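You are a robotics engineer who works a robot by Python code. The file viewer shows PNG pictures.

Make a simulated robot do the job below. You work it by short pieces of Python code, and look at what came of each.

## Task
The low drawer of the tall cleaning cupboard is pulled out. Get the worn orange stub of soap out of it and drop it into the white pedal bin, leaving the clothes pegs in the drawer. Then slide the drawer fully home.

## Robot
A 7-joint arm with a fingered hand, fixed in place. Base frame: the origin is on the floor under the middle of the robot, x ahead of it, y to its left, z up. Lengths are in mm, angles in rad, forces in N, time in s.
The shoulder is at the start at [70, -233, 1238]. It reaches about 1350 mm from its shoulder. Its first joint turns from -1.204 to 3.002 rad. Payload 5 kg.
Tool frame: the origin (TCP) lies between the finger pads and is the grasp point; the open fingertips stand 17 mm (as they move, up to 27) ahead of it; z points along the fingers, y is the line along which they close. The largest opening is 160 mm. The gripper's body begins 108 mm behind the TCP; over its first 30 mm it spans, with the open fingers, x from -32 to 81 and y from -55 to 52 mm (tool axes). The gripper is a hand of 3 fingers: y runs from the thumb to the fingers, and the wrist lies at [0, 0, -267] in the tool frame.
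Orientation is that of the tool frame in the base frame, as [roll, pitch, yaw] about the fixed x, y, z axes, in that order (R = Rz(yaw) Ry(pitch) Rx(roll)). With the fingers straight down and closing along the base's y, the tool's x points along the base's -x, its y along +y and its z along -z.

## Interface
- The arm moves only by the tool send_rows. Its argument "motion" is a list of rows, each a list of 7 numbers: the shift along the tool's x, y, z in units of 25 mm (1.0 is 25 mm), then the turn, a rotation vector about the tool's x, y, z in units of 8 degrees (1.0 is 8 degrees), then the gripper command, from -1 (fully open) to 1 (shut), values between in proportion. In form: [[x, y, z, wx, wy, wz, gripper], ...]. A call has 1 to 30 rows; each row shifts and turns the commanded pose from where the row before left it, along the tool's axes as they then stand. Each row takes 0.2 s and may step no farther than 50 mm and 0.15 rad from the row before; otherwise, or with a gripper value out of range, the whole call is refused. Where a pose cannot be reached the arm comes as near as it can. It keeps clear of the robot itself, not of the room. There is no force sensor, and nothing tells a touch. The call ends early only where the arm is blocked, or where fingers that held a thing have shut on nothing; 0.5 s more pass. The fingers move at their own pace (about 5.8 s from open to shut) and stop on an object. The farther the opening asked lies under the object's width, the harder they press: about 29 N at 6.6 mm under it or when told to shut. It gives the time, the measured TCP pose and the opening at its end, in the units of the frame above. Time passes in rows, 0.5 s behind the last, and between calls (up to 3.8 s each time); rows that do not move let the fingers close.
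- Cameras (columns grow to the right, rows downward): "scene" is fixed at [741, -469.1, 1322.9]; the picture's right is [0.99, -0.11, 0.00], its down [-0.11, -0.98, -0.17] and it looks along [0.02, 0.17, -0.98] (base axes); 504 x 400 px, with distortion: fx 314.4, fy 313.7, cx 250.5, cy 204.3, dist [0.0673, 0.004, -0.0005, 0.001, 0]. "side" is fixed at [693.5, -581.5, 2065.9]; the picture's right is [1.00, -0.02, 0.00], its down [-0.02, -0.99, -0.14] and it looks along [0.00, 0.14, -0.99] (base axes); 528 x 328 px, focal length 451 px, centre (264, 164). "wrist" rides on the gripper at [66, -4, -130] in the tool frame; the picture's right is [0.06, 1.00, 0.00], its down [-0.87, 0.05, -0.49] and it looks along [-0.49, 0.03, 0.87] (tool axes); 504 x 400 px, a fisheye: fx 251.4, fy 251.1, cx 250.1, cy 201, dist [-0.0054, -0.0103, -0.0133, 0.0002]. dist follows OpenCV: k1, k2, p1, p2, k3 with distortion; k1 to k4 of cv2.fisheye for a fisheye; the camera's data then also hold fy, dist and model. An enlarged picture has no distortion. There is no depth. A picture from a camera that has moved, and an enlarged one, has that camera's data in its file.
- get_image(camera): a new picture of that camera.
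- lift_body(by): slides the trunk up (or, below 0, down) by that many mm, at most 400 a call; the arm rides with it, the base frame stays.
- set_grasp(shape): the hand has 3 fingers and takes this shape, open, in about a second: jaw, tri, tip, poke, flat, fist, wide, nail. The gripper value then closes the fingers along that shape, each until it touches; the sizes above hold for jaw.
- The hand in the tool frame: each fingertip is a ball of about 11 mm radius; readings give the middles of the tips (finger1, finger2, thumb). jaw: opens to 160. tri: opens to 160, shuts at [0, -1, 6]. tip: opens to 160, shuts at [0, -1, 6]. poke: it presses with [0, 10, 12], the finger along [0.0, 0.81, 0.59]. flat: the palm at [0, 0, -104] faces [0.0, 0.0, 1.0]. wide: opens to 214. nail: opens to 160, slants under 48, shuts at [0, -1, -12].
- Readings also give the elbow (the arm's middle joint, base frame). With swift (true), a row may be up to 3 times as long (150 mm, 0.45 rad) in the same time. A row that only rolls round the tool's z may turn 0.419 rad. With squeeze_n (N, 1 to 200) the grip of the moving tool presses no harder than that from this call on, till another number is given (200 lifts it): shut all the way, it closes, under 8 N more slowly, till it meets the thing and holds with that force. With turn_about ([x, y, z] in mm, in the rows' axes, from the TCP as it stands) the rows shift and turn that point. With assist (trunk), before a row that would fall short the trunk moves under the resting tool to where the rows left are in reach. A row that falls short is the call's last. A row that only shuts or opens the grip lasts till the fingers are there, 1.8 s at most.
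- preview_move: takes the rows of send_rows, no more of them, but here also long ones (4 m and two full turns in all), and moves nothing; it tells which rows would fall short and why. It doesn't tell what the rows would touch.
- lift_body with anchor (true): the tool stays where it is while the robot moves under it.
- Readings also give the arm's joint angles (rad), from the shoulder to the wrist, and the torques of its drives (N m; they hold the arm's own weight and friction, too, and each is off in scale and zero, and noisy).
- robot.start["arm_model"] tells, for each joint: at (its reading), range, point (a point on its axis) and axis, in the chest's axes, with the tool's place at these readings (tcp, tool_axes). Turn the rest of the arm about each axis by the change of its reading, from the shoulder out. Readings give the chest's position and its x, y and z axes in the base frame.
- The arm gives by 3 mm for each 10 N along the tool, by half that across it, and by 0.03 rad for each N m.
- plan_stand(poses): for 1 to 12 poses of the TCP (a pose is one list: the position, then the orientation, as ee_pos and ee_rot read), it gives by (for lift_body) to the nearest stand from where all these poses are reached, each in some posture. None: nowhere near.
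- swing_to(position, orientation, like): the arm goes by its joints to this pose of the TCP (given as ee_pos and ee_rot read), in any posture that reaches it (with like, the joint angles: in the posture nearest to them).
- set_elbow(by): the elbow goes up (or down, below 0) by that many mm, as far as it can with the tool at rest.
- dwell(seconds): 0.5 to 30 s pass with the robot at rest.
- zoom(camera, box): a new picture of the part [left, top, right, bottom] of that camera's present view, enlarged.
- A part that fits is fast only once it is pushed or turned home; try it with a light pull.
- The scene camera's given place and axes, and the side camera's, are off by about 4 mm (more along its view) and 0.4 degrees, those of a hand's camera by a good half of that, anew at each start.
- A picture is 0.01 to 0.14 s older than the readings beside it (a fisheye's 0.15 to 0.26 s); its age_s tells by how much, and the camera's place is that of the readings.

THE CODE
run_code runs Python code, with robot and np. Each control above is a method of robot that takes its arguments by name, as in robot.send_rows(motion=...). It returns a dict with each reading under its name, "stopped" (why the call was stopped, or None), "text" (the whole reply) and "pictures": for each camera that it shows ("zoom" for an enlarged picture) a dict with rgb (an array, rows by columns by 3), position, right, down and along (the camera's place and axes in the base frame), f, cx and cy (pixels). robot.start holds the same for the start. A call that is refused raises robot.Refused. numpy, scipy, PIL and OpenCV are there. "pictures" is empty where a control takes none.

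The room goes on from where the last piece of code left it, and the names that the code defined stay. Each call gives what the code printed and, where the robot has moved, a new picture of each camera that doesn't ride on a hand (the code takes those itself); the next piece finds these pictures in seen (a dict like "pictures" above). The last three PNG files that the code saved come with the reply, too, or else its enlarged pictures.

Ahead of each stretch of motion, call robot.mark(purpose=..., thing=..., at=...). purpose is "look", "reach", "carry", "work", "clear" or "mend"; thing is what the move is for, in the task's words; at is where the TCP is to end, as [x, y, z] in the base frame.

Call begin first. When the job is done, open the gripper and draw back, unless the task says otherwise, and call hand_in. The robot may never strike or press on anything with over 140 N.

Request:
begin()

```text
The code runs in /workdir/runs/start0.
clock: 0.0
ee_pos: [494.3, -208.3, 589.3]
ee_rot: [3.14, 0.0, 3.141]
width: 160.1
shape: jaw
fingertips: [[15.5, 90.5, 7.2], [-15.1, 90.9, 6.9], [0.4, -92.3, 4.7]]
joint angles: [-0.171, 0.096, -0.148, 2.176, 0.162, -1.997, -1.555]
joint torques: [13.47, 2.66, 1.19, 11.85, 0.16, -0.3, -0.2]
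elbow: [14.0, -282.4, 678.0]
trunk travel left (down, up): [-628.0, 312.0]
chest position: [2.2, -2.9, 1238.1]
chest axes: [[1.0, -0.0004, -0.0015], [0.0004, 1.0, 0.0027], [0.0015, -0.0027, 1.0]]
at 0 s; pictures: scene, side
```

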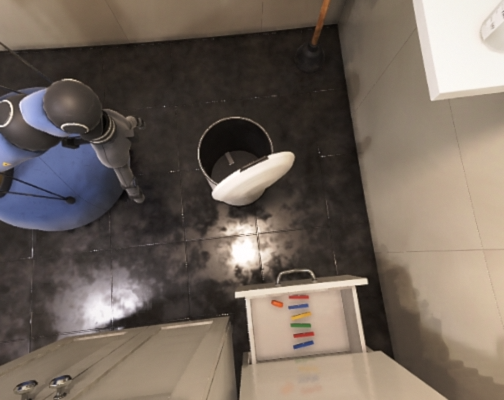

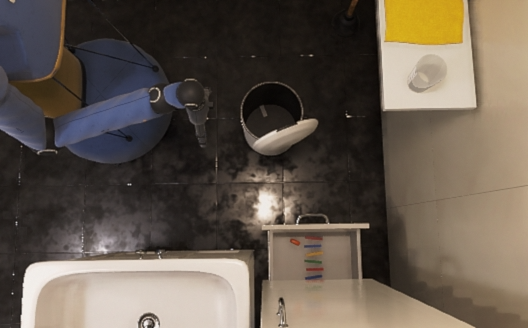

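```python
import numpy as np, cv2
from PIL import Image
print(robot.start.keys())
print(robot.start['text'])
print(robot.start['arm_model'])
for k,p in robot.start['pictures'].items():
    print(k,{a:b for a,b in p.items() if a!='rgb'})
z1=robot.zoom(camera='scene',box=[225,255,385,382])
z2=robot.zoom(camera='side',box=[250,200,390,300])
z3=robot.zoom(camera='scene',box=[180,100,310,215])
for z in (z1,z2,z3):
    p=z['pictures']['zoom']; print({a:b for a,b in p.items() if a!='rgb'},p['rgb'].shape)
```

```text
dict_keys(['stopped', 'text', 'clock', 'ee_pos', 'ee_rot', 'width', 'shape', 'fingertips', 'joint angles', 'joint torques', 'elbow', 'trunk travel left (down, up)', 'chest position', 'chest axes', 'pictures', 'arm_model'])
clock: 0.0
ee_pos: [494.3, -208.3, 589.3]
ee_rot: [3.14, 0.0, 3.141]
width: 160.1
shape: jaw
fingertips: [[15.5, 90.5, 7.2], [-15.1, 90.9, 6.9], [0.4, -92.3, 4.7]]
joint angles: [-0.171, 0.096, -0.148, 2.176, 0.162, -1.997, -1.555]
joint torques: [13.47, 2.66, 1.19, 11.85, 0.16, -0.3, -0.2]
elbow: [14.0, -282.4, 678.0]
trunk travel left (down, up): [-628.0, 312.0]
chest position: [2.2, -2.9, 1238.1]
chest axes: [[1.0, -0.0004, -0.0015], [0.0004, 1.0, 0.0027], [0.0015, -0.0027, 1.0]]
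{'at': [-0.17191, 0.09599, -0.14818, 2.1766, 0.16232, -1.99701, -1.55579], 'range': [[-1.15192, 2.96706], [-0.40143, 2.56563], [-2.56563, 2.56563], [0.03491, 2.51327], [-1.46608, 1.46608], [-2.00713, 2.00713], [-3.00197, 3.00197]], 'point': [[68.1, -142.0, 1.0], [68.1, -229.9, 1.2], [39.6, -246.5, -164.0], [10.0, -279.7, -556.4], [405.4, -204.7, -417.3], [491.1, -203.3, -378.2], [491.2, -203.5, -433.2]], 'axis': [[0.0, -1.0, 0.0027], [-0.9855, 0.0005, 0.1695], [-0.1688, -0.0984, -0.9807], [0.1615, -0.9843, 0.071], [0.415, 0.0025, -0.9098], [0.0148, -0.9999, 0.004], [0.0018, -0.004, -1.0]], 'slides': [False, False, False, False, False, False, False], 'tcp': [491.6, -204.4, -644.9], 'tool_axes': [[-1.0, 0.0002, -0.0018], [0.0002, 1.0, -0.004], [0.0018, -0.004, -1.0]]}
scene {'position': array([ 741. , -469.1, 1322.9]), 'right': array([ 0.994 , -0.1093,  0.    ]), 'down': array([-0.1076, -0.9787, -0.1746]), 'along': array([ 0.0191,  0.1736, -0.9846]), 'f': 314.4, 'cx': 250.5, 'cy': 204.3, 'fy': 313.7, 'dist': array([ 0.0673,  0.004 , -0.0005,  0.001 ,  0.    ]), 'model': 'radial', 'age_s': 0.037}
wrist {'position': array([ 428.8, -210.8,  719.6]), 'right': array([-6.140e-02,  9.981e-01, -4.000e-04]), 'down': array([0.8692, 0.0537, 0.4916]), 'along': array([ 0.4907,  0.0299, -0.8709]), 'f': 251.4, 'cx': 250.1, 'cy': 201.0, 'fy': 251.1, 'dist': array([-0.0054, -0.0103, -0.0133,  0.0002]), 'model': 'fisheye', 'age_s': 0.202}
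side {'position': array([ 693.5, -581.5, 2065.9]), 'right': array([ 0.9998, -0.018 ,  0.    ]), 'down': array([-0.0178, -0.9895, -0.1433]), 'along': array([ 0.0026,  0.1433, -0.9897]), 'f': 450.6, 'cx': 264.0, 'cy': 164.0, 'age_s': 0.034}
{'position': array([ 741. , -469.1, 1322.9]), 'right': array([ 0.994 , -0.1093,  0.    ]), 'down': array([-0.1076, -0.9787, -0.1746]), 'along': array([ 0.0191,  0.1736, -0.9846]), 'f': 999.6, 'cx': 81.7, 'cy': -159.4, 'age_s': 0.037} (396, 504, 3)
{'position': array([ 693.5, -581.5, 2065.9]), 'right': array([ 0.9998, -0.018 ,  0.    ]), 'down': array([-0.0178, -0.9895, -0.1433]), 'along': array([ 0.0026,  0.1433, -0.9897]), 'f': 1477.9, 'cx': 80.3, 'cy': -118.1, 'age_s': 0.034} (328, 528, 3)
{'position': array([ 741. , -469.1, 1322.9]), 'right': array([ 0.994 , -0.1093,  0.    ]), 'down': array([-0.1076, -0.9787, -0.1746]), 'along': array([ 0.0191,  0.1736, -0.9846]), 'f': 1086.3, 'cx': 270.9, 'cy': 358.4, 'age_s': 0.037} (396, 504, 3)
at 0 s; pictures: 002_zoom.png, 003_zoom.png, 004_zoom.png
```

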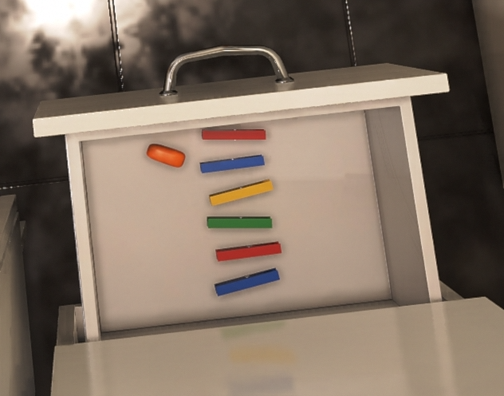

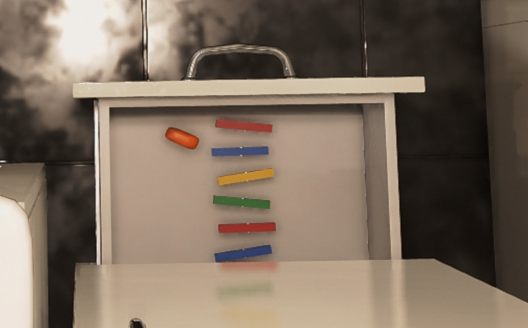

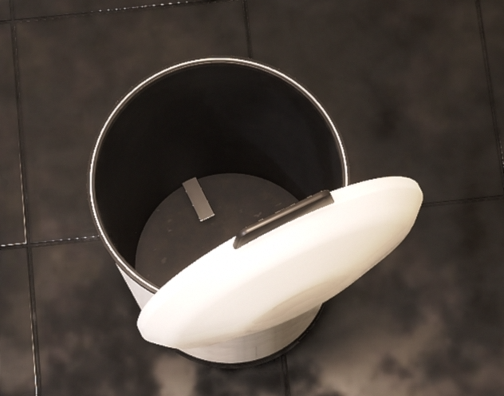

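```python
from scipy.spatial.transform import Rotation as Rot
def ray(p,u,v):
    fx=p['f']; fy=p.get('fy',fx)
    K=np.array([[fx,0,p['cx']],[0,fy,p['cy']],[0,0,1.]])
    pt=np.array([[[u,v]]],float)
    if 'dist' in p and p.get('model')=='fisheye':
        x,y=cv2.fisheye.undistortPoints(pt,K,np.array(p['dist'],float))[0,0]
    elif 'dist' in p:
        x,y=cv2.undistortPoints(pt,K,np.array(p['dist'],float))[0,0]
    else:
        x,y=(u-p['cx'])/fx,(v-p['cy'])/fy
    d=x*np.array(p['right'])+y*np.array(p['down'])+np.array(p['along'])
    return np.array(p['position'],float),d/np.linalg.norm(d)
def tri(*obs):
    A=np.zeros((3,3));b=np.zeros(3);rs=[]
    for p,u,v in obs:
        o,d=ray(p,u,v);M=np.eye(3)-np.outer(d,d);A+=M;b+=M@o;rs.append((o,M))
    X=np.linalg.solve(A,b)
    return X.round(1),[round(float(np.linalg.norm(M@(X-o))),1) for o,M in rs]
def onz(p,u,v,z):
    o,d=ray(p,u,v);return (o+d*(z-o[2])/d[2]).round(1)
def proj(p,X):
    X=np.array(X,float)-p['position']
    c=np.array([X@p['right'],X@p['down'],X@p['along']])
    fx=p['f']; fy=p.get('fy',fx)
    K=np.array([[fx,0,p['cx']],[0,fy,p['cy']],[0,0,1.]])
    if 'dist' in p and p.get('model')=='fisheye':
        return cv2.fisheye.projectPoints(c.reshape(1,1,3),np.zeros(3),np.zeros(3),K,np.array(p['dist'],float))[0][0,0]
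    return cv2.projectPoints(c.reshape(1,1,3),np.zeros(3),np.zeros(3),K,np.array(p.get('dist',np.zeros(5)),float))[0][0,0]
Z1,Z2,Z3=[z['pictures']['zoom'] for z in (z1,z2,z3)]
print('soap',tri((Z1,166,155),(Z2,182,138)))
print('front L',tri((Z1,33,119),(Z2,73,83)),tri((Z1,34,137),(Z2,73,97)))
print('front R',tri((Z1,447,73),(Z2,425,77)),tri((Z1,449,91),(Z2,425,92)))
print('green',tri((Z1,240,223),(Z2,242,203)))
w=robot.get_image(camera='wrist'); W0=w['pictures']['wrist']
Image.fromarray(W0['rgb']).resize((1008,800),Image.LANCZOS).save('w0.png')
S=robot.start['pictures']
Image.fromarray(S['scene']['rgb']).resize((1260,1000),Image.LANCZOS).save('s0.png')
Image.fromarray(S['side']['rgb']).resize((1320,820),Image.LANCZOS).save('s1.png')
```

```text
soap (array([ 824.4, -638.6,   94.7]), [1.8, 1.8])
front L (array([ 683. , -564.9,  277.5]), [2.3, 2.3]) (array([ 682.8, -581.6,  285.8]), [2.3, 2.3])
front R (array([1111.3, -566.4,  260.6]), [0.0, 0.0]) (array([1110.3, -584.4,  260.6]), [0.1, 0.1])
green (array([ 901. , -724.1,   92.4]), [1.6, 1.6])
at 0 s; pictures: w0.png, s0.png, s1.png
```

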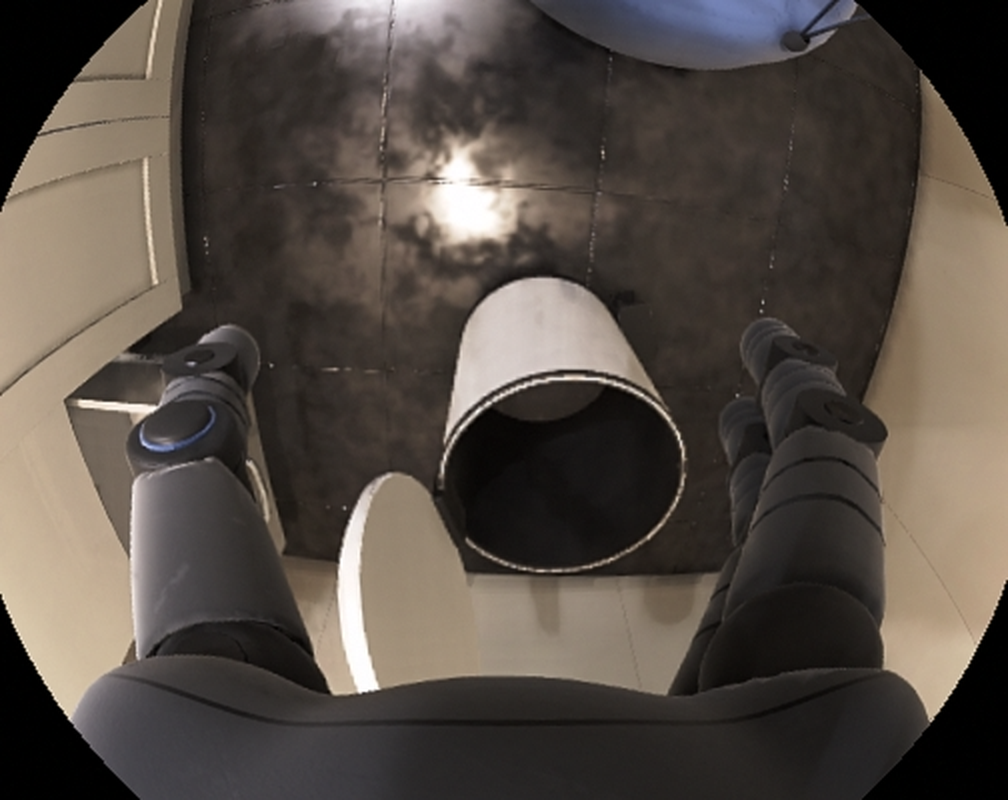

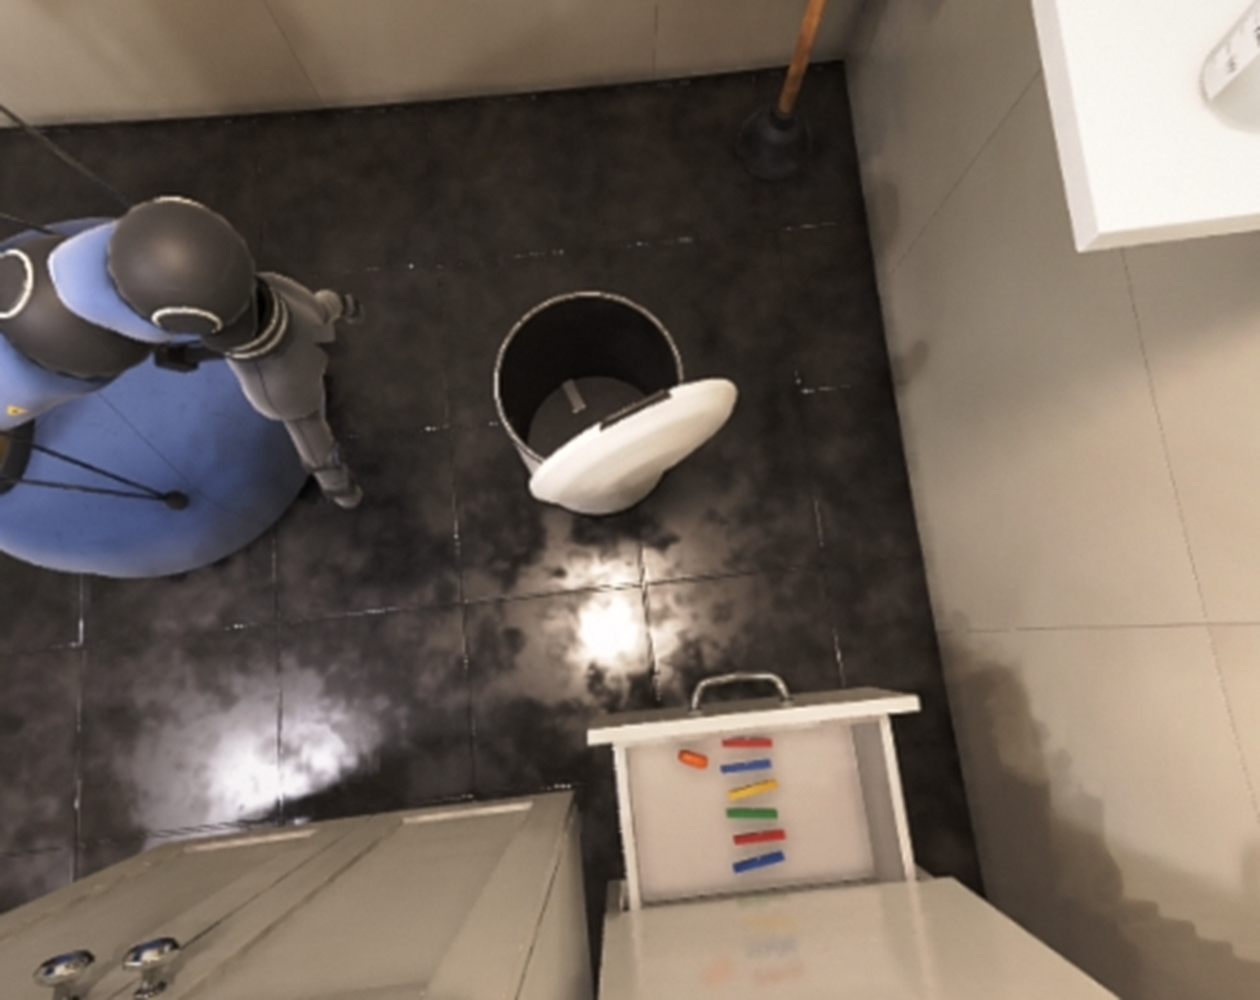

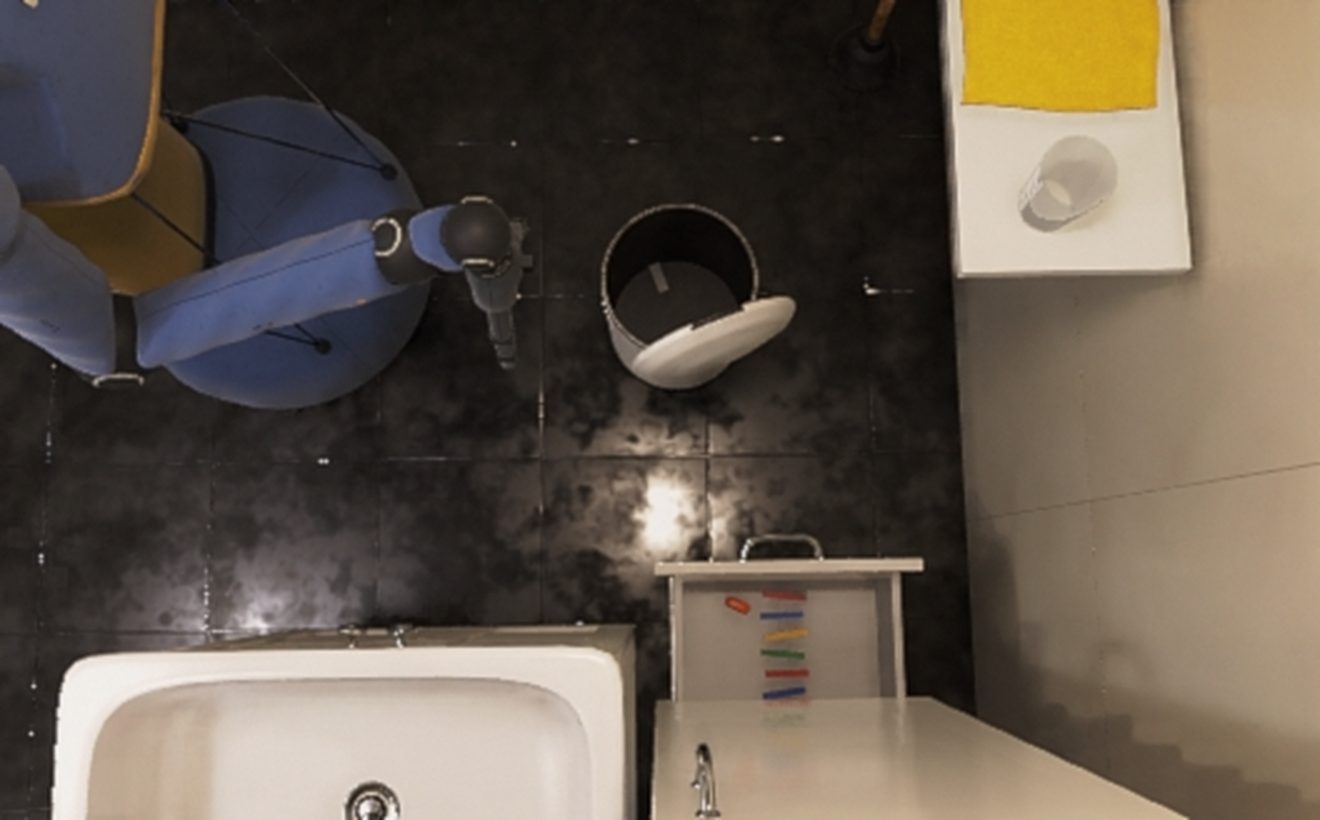

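```python
def zm(cam,box,name=None,s=2):
    p=robot.zoom(camera=cam,box=box)['pictures']['zoom']
    if name:
        h,w=p['rgb'].shape[:2]
        Image.fromarray(p['rgb']).resize((w*s,h*s),Image.LANCZOS).save(name)
    return p
A1=zm('scene',[230,262,320,333],'a1.png')
A2=zm('side',[256,205,344,260],'a2.png')
A3=zm('wrist',[15,165,165,285],'a3.png')
for p in (A1,A2,A3): print({a:b for a,b in p.items() if a!='rgb'},p['rgb'].shape)
```

```text
{'position': array([ 741. , -469.1, 1322.9]), 'right': array([ 0.994 , -0.1093,  0.    ]), 'down': array([-0.1076, -0.9787, -0.1746]), 'along': array([ 0.0191,  0.1736, -0.9846]), 'f': 1769.4, 'cx': 115.2, 'cy': -323.4, 'age_s': 0.037} (396, 504, 3)
{'position': array([ 693.5, -581.5, 2065.9]), 'right': array([ 0.9998, -0.018 ,  0.    ]), 'down': array([-0.0178, -0.9895, -0.1433]), 'along': array([ 0.0026,  0.1433, -0.9897]), 'f': 2687.1, 'cx': 49.3, 'cy': -244.5, 'age_s': 0.034} (328, 528, 3)
{'position': array([ 428.8, -210.8,  719.6]), 'right': array([-6.140e-02,  9.981e-01, -4.000e-04]), 'down': array([0.8692, 0.0537, 0.4916]), 'along': array([ 0.4907,  0.0299, -0.8709]), 'f': 419.3, 'cx': 651.9, 'cy': 181.6, 'age_s': 0.202} (504, 504, 3)
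at 0 s; pictures: a1.png, a2.png, a3.png
```

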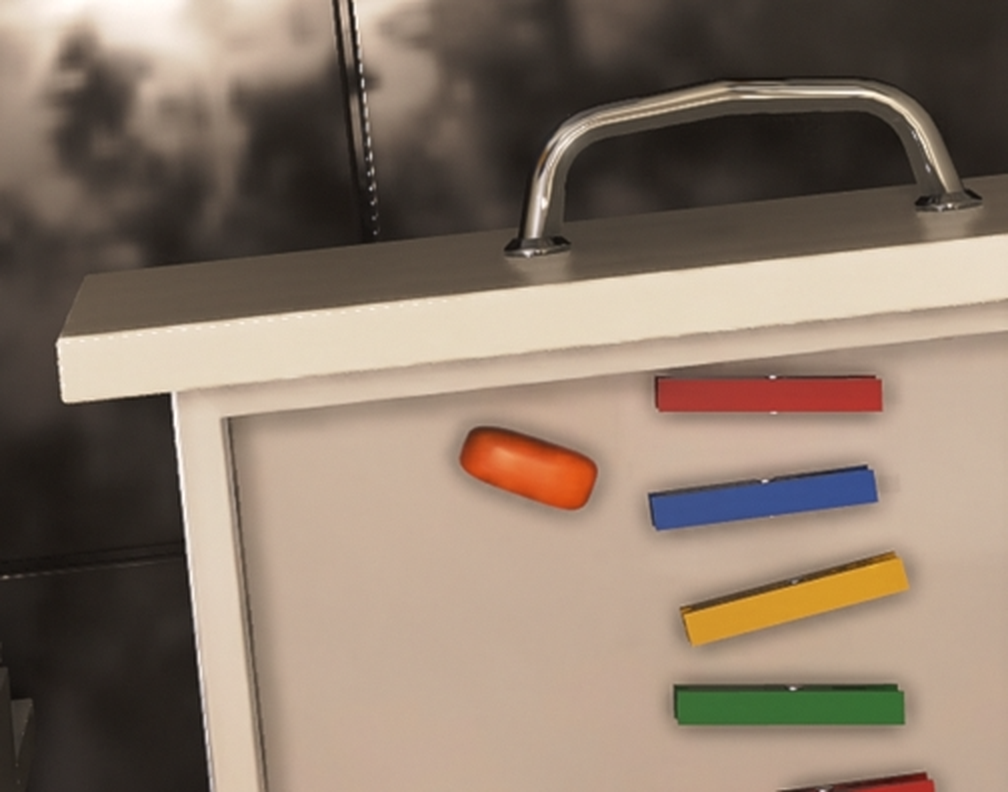

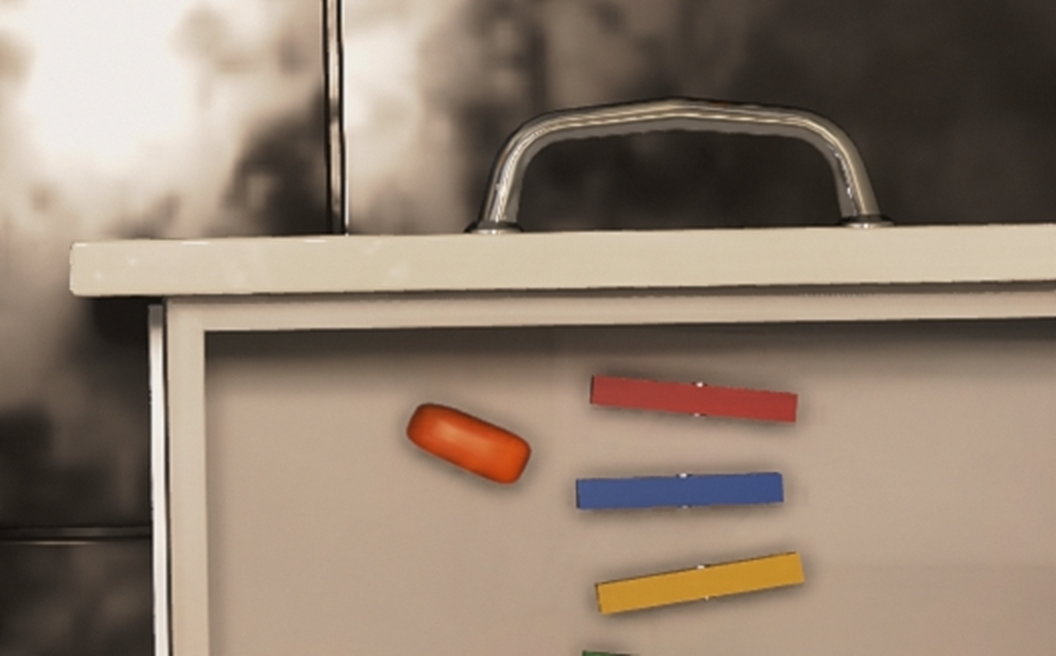

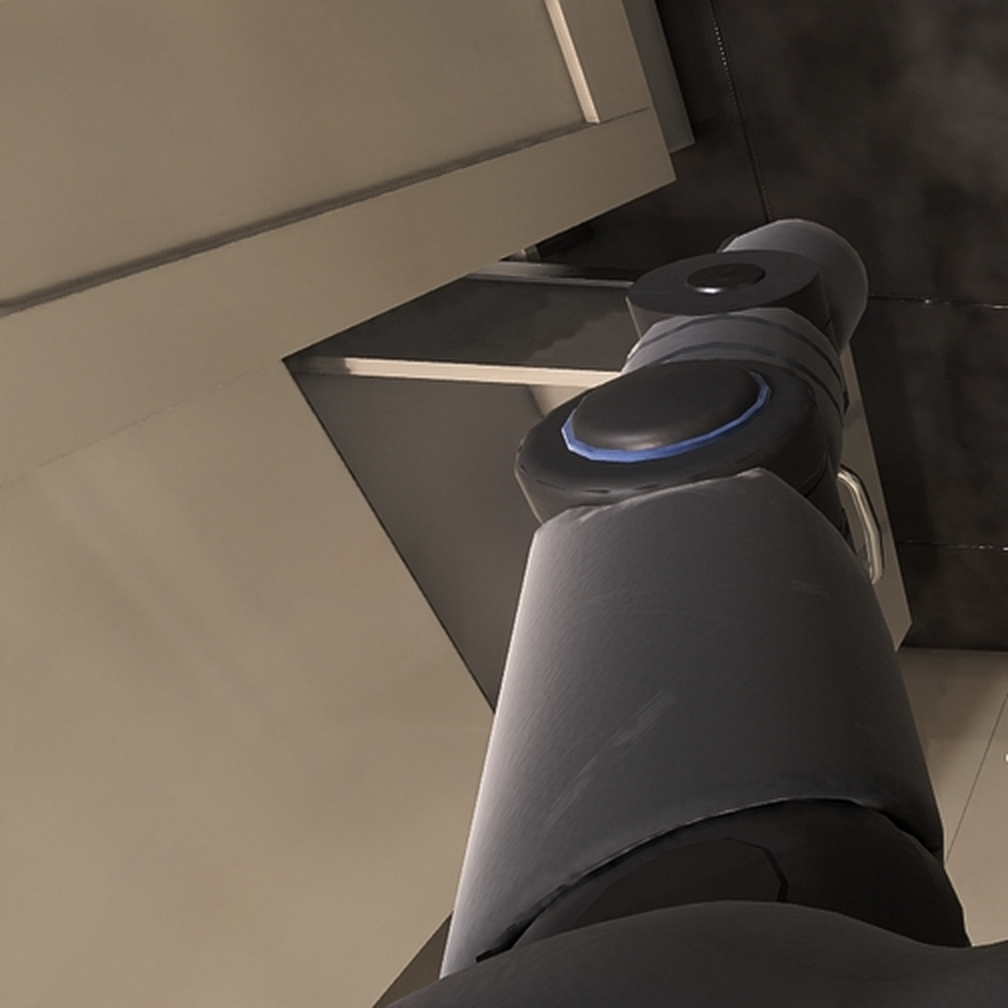

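```python
def h(p,u,v,s=2): return (p,(u+.5)/s-.5,(v+.5)/s-.5)
pts={'soap':((529,468),(469,443)),'frontL_out':((56,340),(71,242)),'frontL_in':((62,402),(73,296)),
'inner corner':((228,417),(204,331)),'handleL':((538,246),(494,229)),'handleR':((949,200),(868,222)),'handle apex':((730,92),(680,112)),
'red L':((659,411),(590,404)),'red R':((882,411),(796,421)),'blueL':((655,530),(578,509)),'blueR':((878,501),(783,502)),'yelL':((693,645),(601,614)),'yelR':((909,588),(804,582))}
for k,(a,b) in pts.items(): print(k,tri(h(A1,*a),h(A2,*b)))
for z in (95,):
    print([onz(*h(A1,*q),z) for q in [(463,447),(596,488),(535,440),(520,496)]])
    print([onz(*h(A2,*q),z) for q in [(410,420),(528,467),(478,418),(459,468)]])
# cupboard bottom edge
print('door L',tri((Z1,55,347),(Z2,76,264)),'door R',tri((Z1,488,297),(Z2,434,259)))
print('inner floor back R',onz(Z1,392,299,85),' front R',onz(Z1,365,112,85), 'back L',onz(Z1,101,332,85))
B1=zm('scene',[185,105,305,215],'b1.png')
B2=zm('side',[215,72,345,162],'b2.png')
B3=zm('wrist',[160,125,360,355],'b3.png')
for p in (B1,B2,B3): print({a:b for a,b in p.items() if a in('f','cx','cy')},p['rgb'].shape)
```

```text
soap (array([ 824.2, -638.6,   97.5]), [1.9, 1.9])
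frontL_out (array([ 682.5, -564.7,  281.5]), [2.3, 2.3])
frontL_in (array([ 682.6, -582.2,  278.6]), [2.6, 2.6])
inner corner (array([ 727.4, -595.5,  236.9]), [1.2, 1.2])
handleL (array([ 831.4, -562.9,  155.6]), [1.6, 1.6])
handleR (array([ 964.9, -563.1,  149.6]), [1.0, 1.0])
handle apex (array([ 901.8, -522.5,  130. ]), [1.0, 1.0])
red L (array([ 869.6, -625.8,   91.1]), [1.2, 1.2])
red R (array([ 943.7, -633.4,   93.4]), [1.3, 1.3])
blueL (array([ 863.3, -663. ,   95.3]), [1.6, 1.6])
blueR (array([ 938.1, -662.1,   93.2]), [1.1, 1.1])
yelL (array([ 870.5, -700.2,   97.6]), [1.3, 1.3])
yelR (array([ 944.4, -690.6,   93.9]), [1.2, 1.2])
[array([ 801.4, -629.8,   95. ]), array([ 843.9, -647.7,   95. ]), array([ 825.6, -630.2,   95. ]), array([ 818.3, -647.5,   95. ])]
[array([ 805.1, -630.1,   95. ]), array([ 847.3, -647.6,   95. ]), array([ 829.7, -629.9,   95. ]), array([ 822.4, -647.5,   95. ])]
door L (array([ 683.4, -774.8,  297.1]), [1.7, 1.7]) door R (array([1104.8, -778.1,  287.6]), [0.0, 0.0])
inner floor back R [1064.6 -828.5   85. ]  front R [1066.8 -616.8   85. ] back L [ 724.1 -827.2   85. ]
{'f': 1135.1, 'cx': 271.7, 'cy': 356.7} (396, 504, 3)
{'f': 1642.1, 'cx': 205.7, 'cy': 335.3} (328, 528, 3)
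{'f': 454.2, 'cx': 226.1, 'cy': 152.2} (504, 504, 3)
at 0 s; pictures: b1.png, b2.png, b3.png
```

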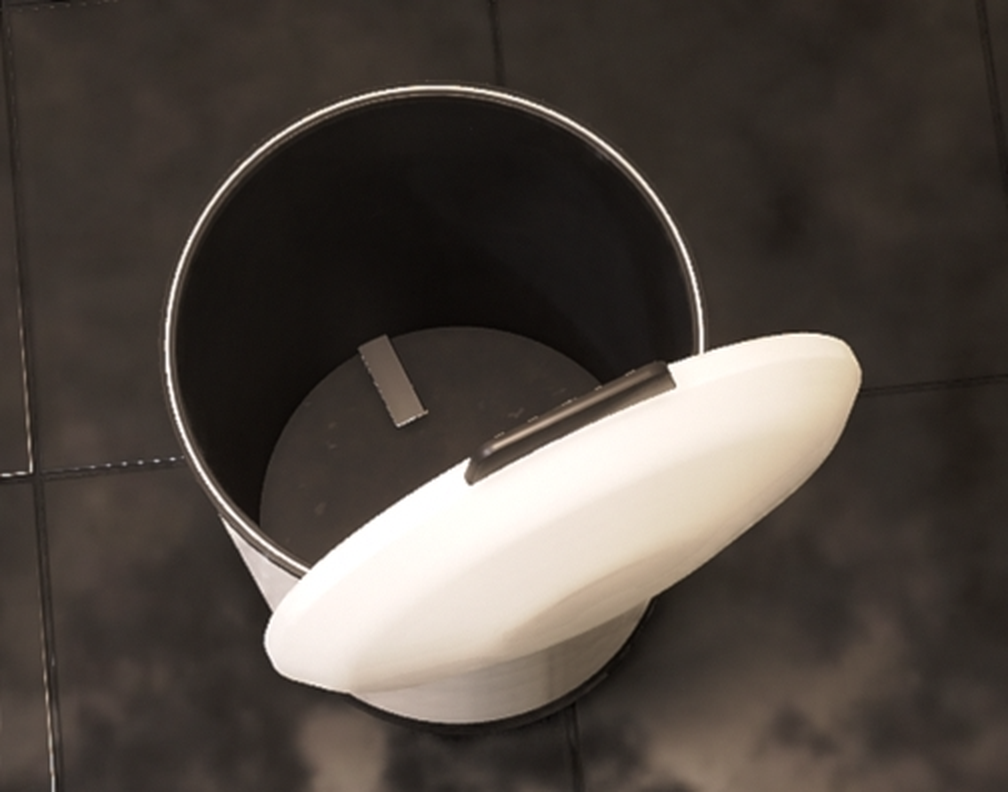

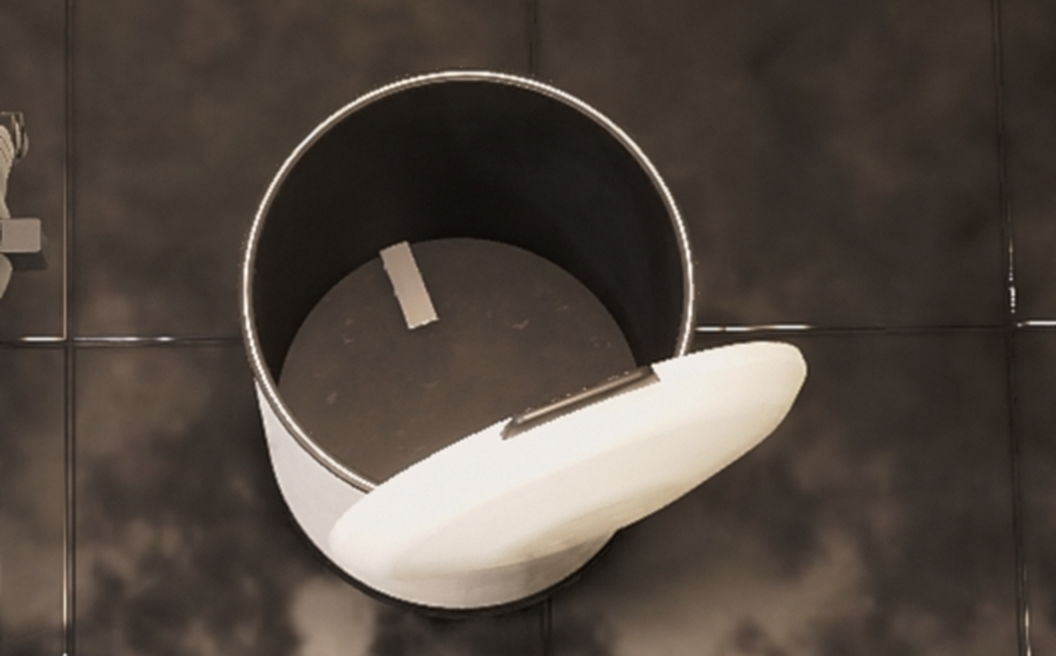

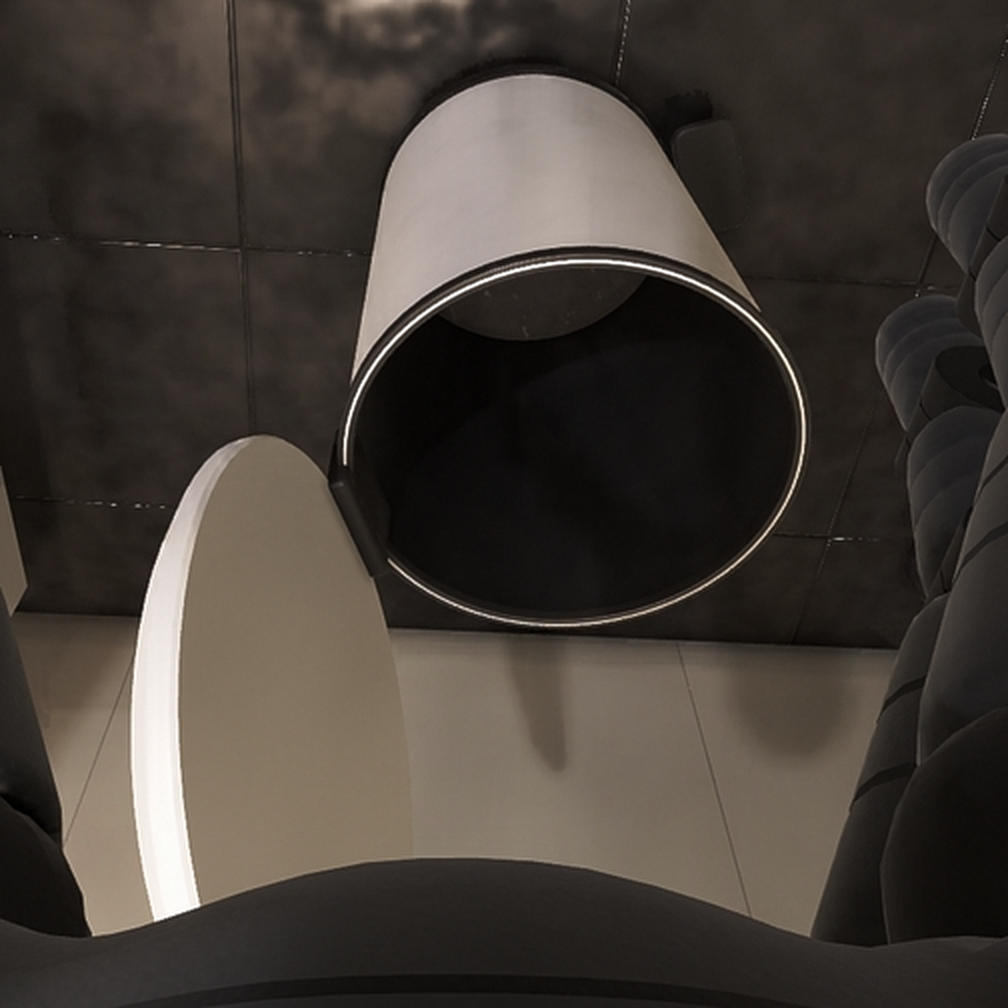

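```python
from scipy.optimize import least_squares
rim=[h(B1,*q) for q in [(435,90),(170,345),(702,335),(300,570),(230,185),(620,165)]]+[h(B2,*q) for q in [(468,75),(247,285),(690,285),(365,485)]]+[h(B3,*q) for q in [(580,261),(802,430),(558,624),(345,440),(400,570)]]
def f(x): return [np.linalg.norm(onz_(o,x[2])[:2]-x[:2])-x[3] for o in rim]
def onz_(ob,z):
    o,d=ray(*ob);return o+d*(z-o[2])/d[2]
r=least_squares(f,[720,-130,300,110]);print(r.x,np.round(r.fun,1))
print('hinge',tri(h(B1,472,472),h(B2,508,428),h(B3,338,480)),tri(h(B1,668,378),h(B2,652,374),h(B3,380,570)))
# lid disc (inner face rim) from the wrist view and the silhouette in the others
lid=[h(B3,*q) for q in [(262,436),(205,510),(179,700),(195,900),(330,480),(385,620),(412,800)]]+[h(B1,*q) for q in [(400,503),(760,342)]]+[h(B2,*q) for q in [(440,449),(720,346)]]
def g(x):
    c=x[:3];n=np.array([np.cos(x[3])*np.cos(x[4]),np.sin(x[3])*np.cos(x[4]),np.sin(x[4])]);out=[]
    for ob in lid:
        o,d=ray(*ob);t=(c-o)@n/(d@n);out.append(np.linalg.norm(o+t*d-c)-(r.x[3]+3))
    return out
r2=least_squares(g,[780,-270,420,1.95,0.2]);print(r2.x,np.round(r2.fun,1))
print('drawer side top at door',tri(h(A3,300,365),(Z1,92,342),(Z2,104,264)))
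print('front panel bottom right',tri(h(A3,912,624),(Z1,387,63)))
print('vanity corner bottom', tri(h(A3,675,179),h(S['scene'],572,793,2.5)))
print('vanity knobs',tri(h(S['scene'],65,965,2.5),h(S['side'],350,630,2.5)),tri(h(S['scene'],152,952,2.5),h(S['side'],400,629,2.5)))
print('basin corner',[onz(*h(S['side'],615,650,2.5),z) for z in (800,850,900)])
print('wall', onz(*h(S['scene'],940,630,2.5),0),onz(*h(S['side'],965,520,2.5),0))
print('shelf',tri(h(S['scene'],1095,232,2.5),h(S['side'],960,272,2.5)))
print('cupboard handle',[onz(*h(S['side'],703,750,2.5),z) for z in (800,1000,1200)])
```

```text
[ 730.79531304 -126.51831707  348.15555101  119.85443228] [ 4.1  0.4 -1.  -1.5  3.1  0.2  0.2 -2.1  0.6 -0.3  0.4 -5.3 -2.1  2.3
  0.9]
hinge (array([ 738.4, -219. ,  383.5]), [22.6, 14.8, 34.0]) (array([ 821.3, -189.2,  365.5]), [31.6, 12.3, 43.5])
[ 7.52740349e+02 -2.38704275e+02  5.25380695e+02  1.91747095e+00
  2.08800122e-01] [ 16.3   6.8 -23.1 -47.6  -1.8 -34.9 -36.6  -0.5 -11.2  -0.3   3.8]
drawer side top at door (array([ 713.8, -778.2,  291.9]), [8.7, 4.5, 4.3])
front panel bottom right (array([1091.9, -561.9,  117.3]), [1.8, 1.8])
vanity corner bottom (array([ 640.3, -660.9,  117.9]), [1.1, 1.1])
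vanity knobs (array([ 317.4, -641.3,  683.6]), [0.5, 0.5]) (array([ 378.4, -640.9,  687.2]), [0.6, 0.6])
basin corner [array([ 641.6, -663.6,  800. ]), array([ 643.7, -660.3,  850. ]), array([ 645.7, -657.1,  900. ])]
wall [1256.4 -489.4    0. ] [1251.2 -494.1    0. ]
shelf (array([1010.6, -276.6,  926.4]), [0.3, 0.3])
cupboard handle [array([ 736.1, -771.9,  800. ]), array([ 729.3, -741.8, 1000. ]), array([ 722.6, -711.8, 1200. ])]
at 0 s; pictures: none, as the robot has not moved
```

```python
for name,sl in (('scene',rim[:6]),('side',rim[6:10]),('wrist',rim[10:])):
    for z in (280,300,320,340,360):
        rr=least_squares(lambda x:[np.linalg.norm(onz_(o,z)[:2]-x[:2])-x[2] for o in sl],[720,-130,110]);print(name,z,rr.x.round(1),np.abs(rr.fun).max().round(1))
print('hinge',tri(h(B1,472,472),h(B2,508,428)),tri(h(B1,668,378),h(B2,652,374)))
print('hinge',tri(h(B1,472,472),h(B3,338,480)),tri(h(B1,668,378),h(B3,380,570)))
print('strip',tri(h(B1,398,428),h(B2,411,330)))
print({a:b for a,b in B3.items() if a!='rgb'})
B4=zm('wrist',[195,215,255,285],None)
im=(255*(B4['rgb']/255.)**0.5).astype(np.uint8)
Image.fromarray(im).resize((1008,1008),Image.LANCZOS).save('b4.png')
B5=zm('scene',[205,140,300,210],None)
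im=(255*(B5['rgb']/255.)**3).astype(np.uint8)
Image.fromarray(im).resize((1008,792),Image.LANCZOS).save('b5.png')
```

```text
scene 280 [729.  -99.2 128.2] 1.1
scene 300 [ 729.2 -106.3  125.8] 1.1
scene 320 [ 729.5 -113.4  123.3] 1.1
scene 340 [ 729.7 -120.5  120.8] 1.1
scene 360 [ 729.9 -127.5  118.4] 1.1
side 280 [ 733.6 -108.5  124.4] 0.6
side 300 [ 733.1 -113.8  123. ] 0.6
side 320 [ 732.7 -119.1  121.6] 0.6
side 340 [ 732.2 -124.4  120.2] 0.6
side 360 [ 731.8 -129.7  118.8] 0.6
wrist 280 [ 785.1 -115.7  140.2] 0.5
wrist 300 [ 768.9 -120.   133.9] 0.4
wrist 320 [ 752.7 -124.4  127.5] 0.4
wrist 340 [ 736.5 -128.7  121.1] 0.4
wrist 360 [ 720.3 -133.   114.7] 0.4
hinge (array([ 741.5, -261.3,  611.6]), [1.4, 1.4]) (array([ 808.6, -234.9,  604.1]), [0.6, 0.6])
hinge (array([ 728.8, -223.7,  390.3]), [27.7, 27.7]) (array([ 815.7, -195. ,  368.7]), [37.4, 37.4])
strip (array([702. , -92.6, 129.7]), [0.3, 0.3])
{'position': array([ 428.8, -210.8,  719.6]), 'right': array([-6.140e-02,  9.981e-01, -4.000e-04]), 'down': array([0.8692, 0.0537, 0.4916]), 'along': array([ 0.4907,  0.0299, -0.8709]), 'f': 454.2, 'cx': 226.1, 'cy': 152.2, 'age_s': 0.202}
at 0 s; pictures: b4.png, b5.png
```

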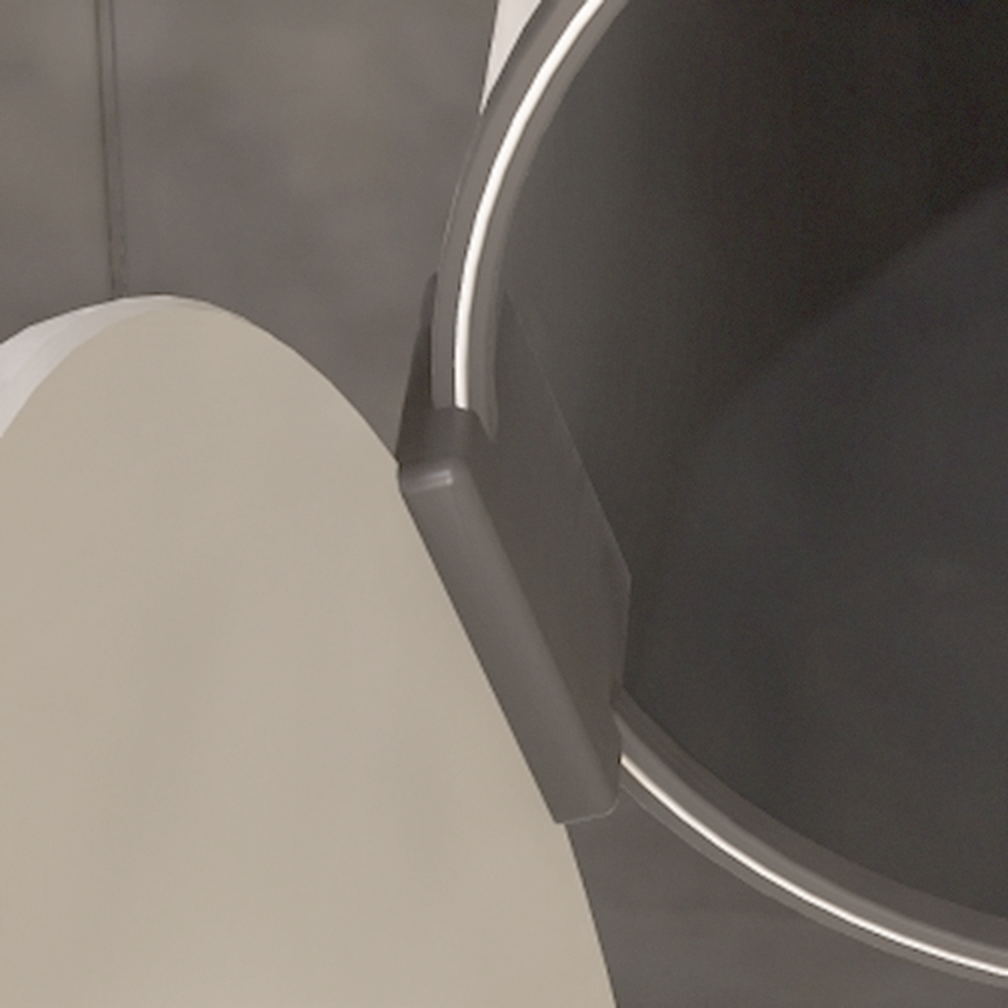

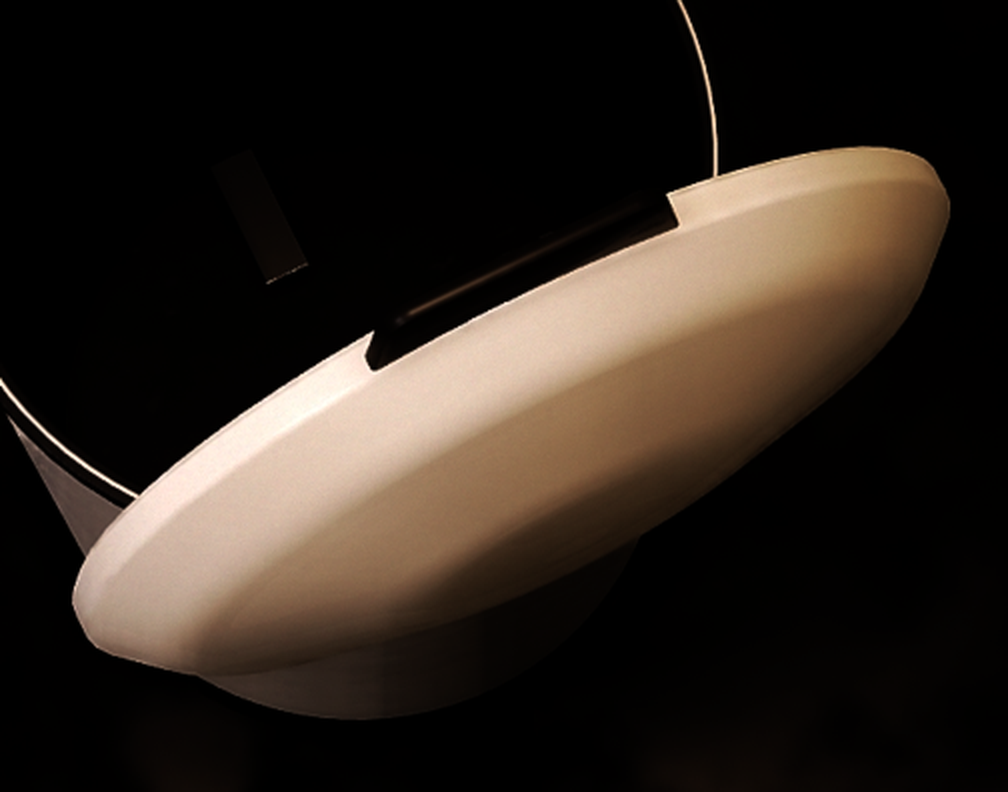

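```python
C1=zm('scene',[55,95,175,210],'c1.png')
C2=zm('side',[135,72,245,152],'c2.png')
C3=zm('wrist',[320,145,460,345],'c3.png')
R0=Rot.from_euler('xyz',robot.start['ee_rot']).as_matrix();P0=np.array(robot.start['ee_pos'])
def tool_onx(ob,x,R=R0,P=P0):
    o,d=ray(*ob);o=R.T@(o-P);d=R.T@d;return (o+d*(x-o[0])/d[0]).round(1)
for x in (10,12,14):
    print(x,'thumb mid',tool_onx(h(W0,176,428),x),'distal',tool_onx(h(W0,200,358),x),'f mid',tool_onx(h(W0,843,412),15+x),'f dist',tool_onx(h(W0,803,347),15+x))
print('tip',tool_onx(h(W0,230,355),0),tool_onx(h(W0,768,348),15))
for t in robot.start['fingertips']: print(proj(W0,P0+R0@np.array(t))*2)
```

```text
10 thumb mid [ 10.  -70.7 -51.2] distal [ 10.  -85.  -15.6] f mid [ 25.   72.2 -54.4] f dist [ 25.   83.4 -17.9]
12 thumb mid [ 12.  -68.2 -54.1] distal [ 12.  -82.  -19.7] f mid [ 27.   68.5 -58.2] f dist [ 27.   79.2 -23.5]
14 thumb mid [ 14.  -65.7 -56.9] distal [ 14.  -79.  -23.8] f mid [ 29.   64.8 -61.9] f dist [ 29.  75. -29.]
tip [  0.  -89.    8.1] [15.  86.6  4.6]
[774.03516463 344.0791978 ]
[750.82500933 423.94620859]
[216.76256843 357.45173946]
at 0 s; pictures: c1.png, c2.png, c3.png
```

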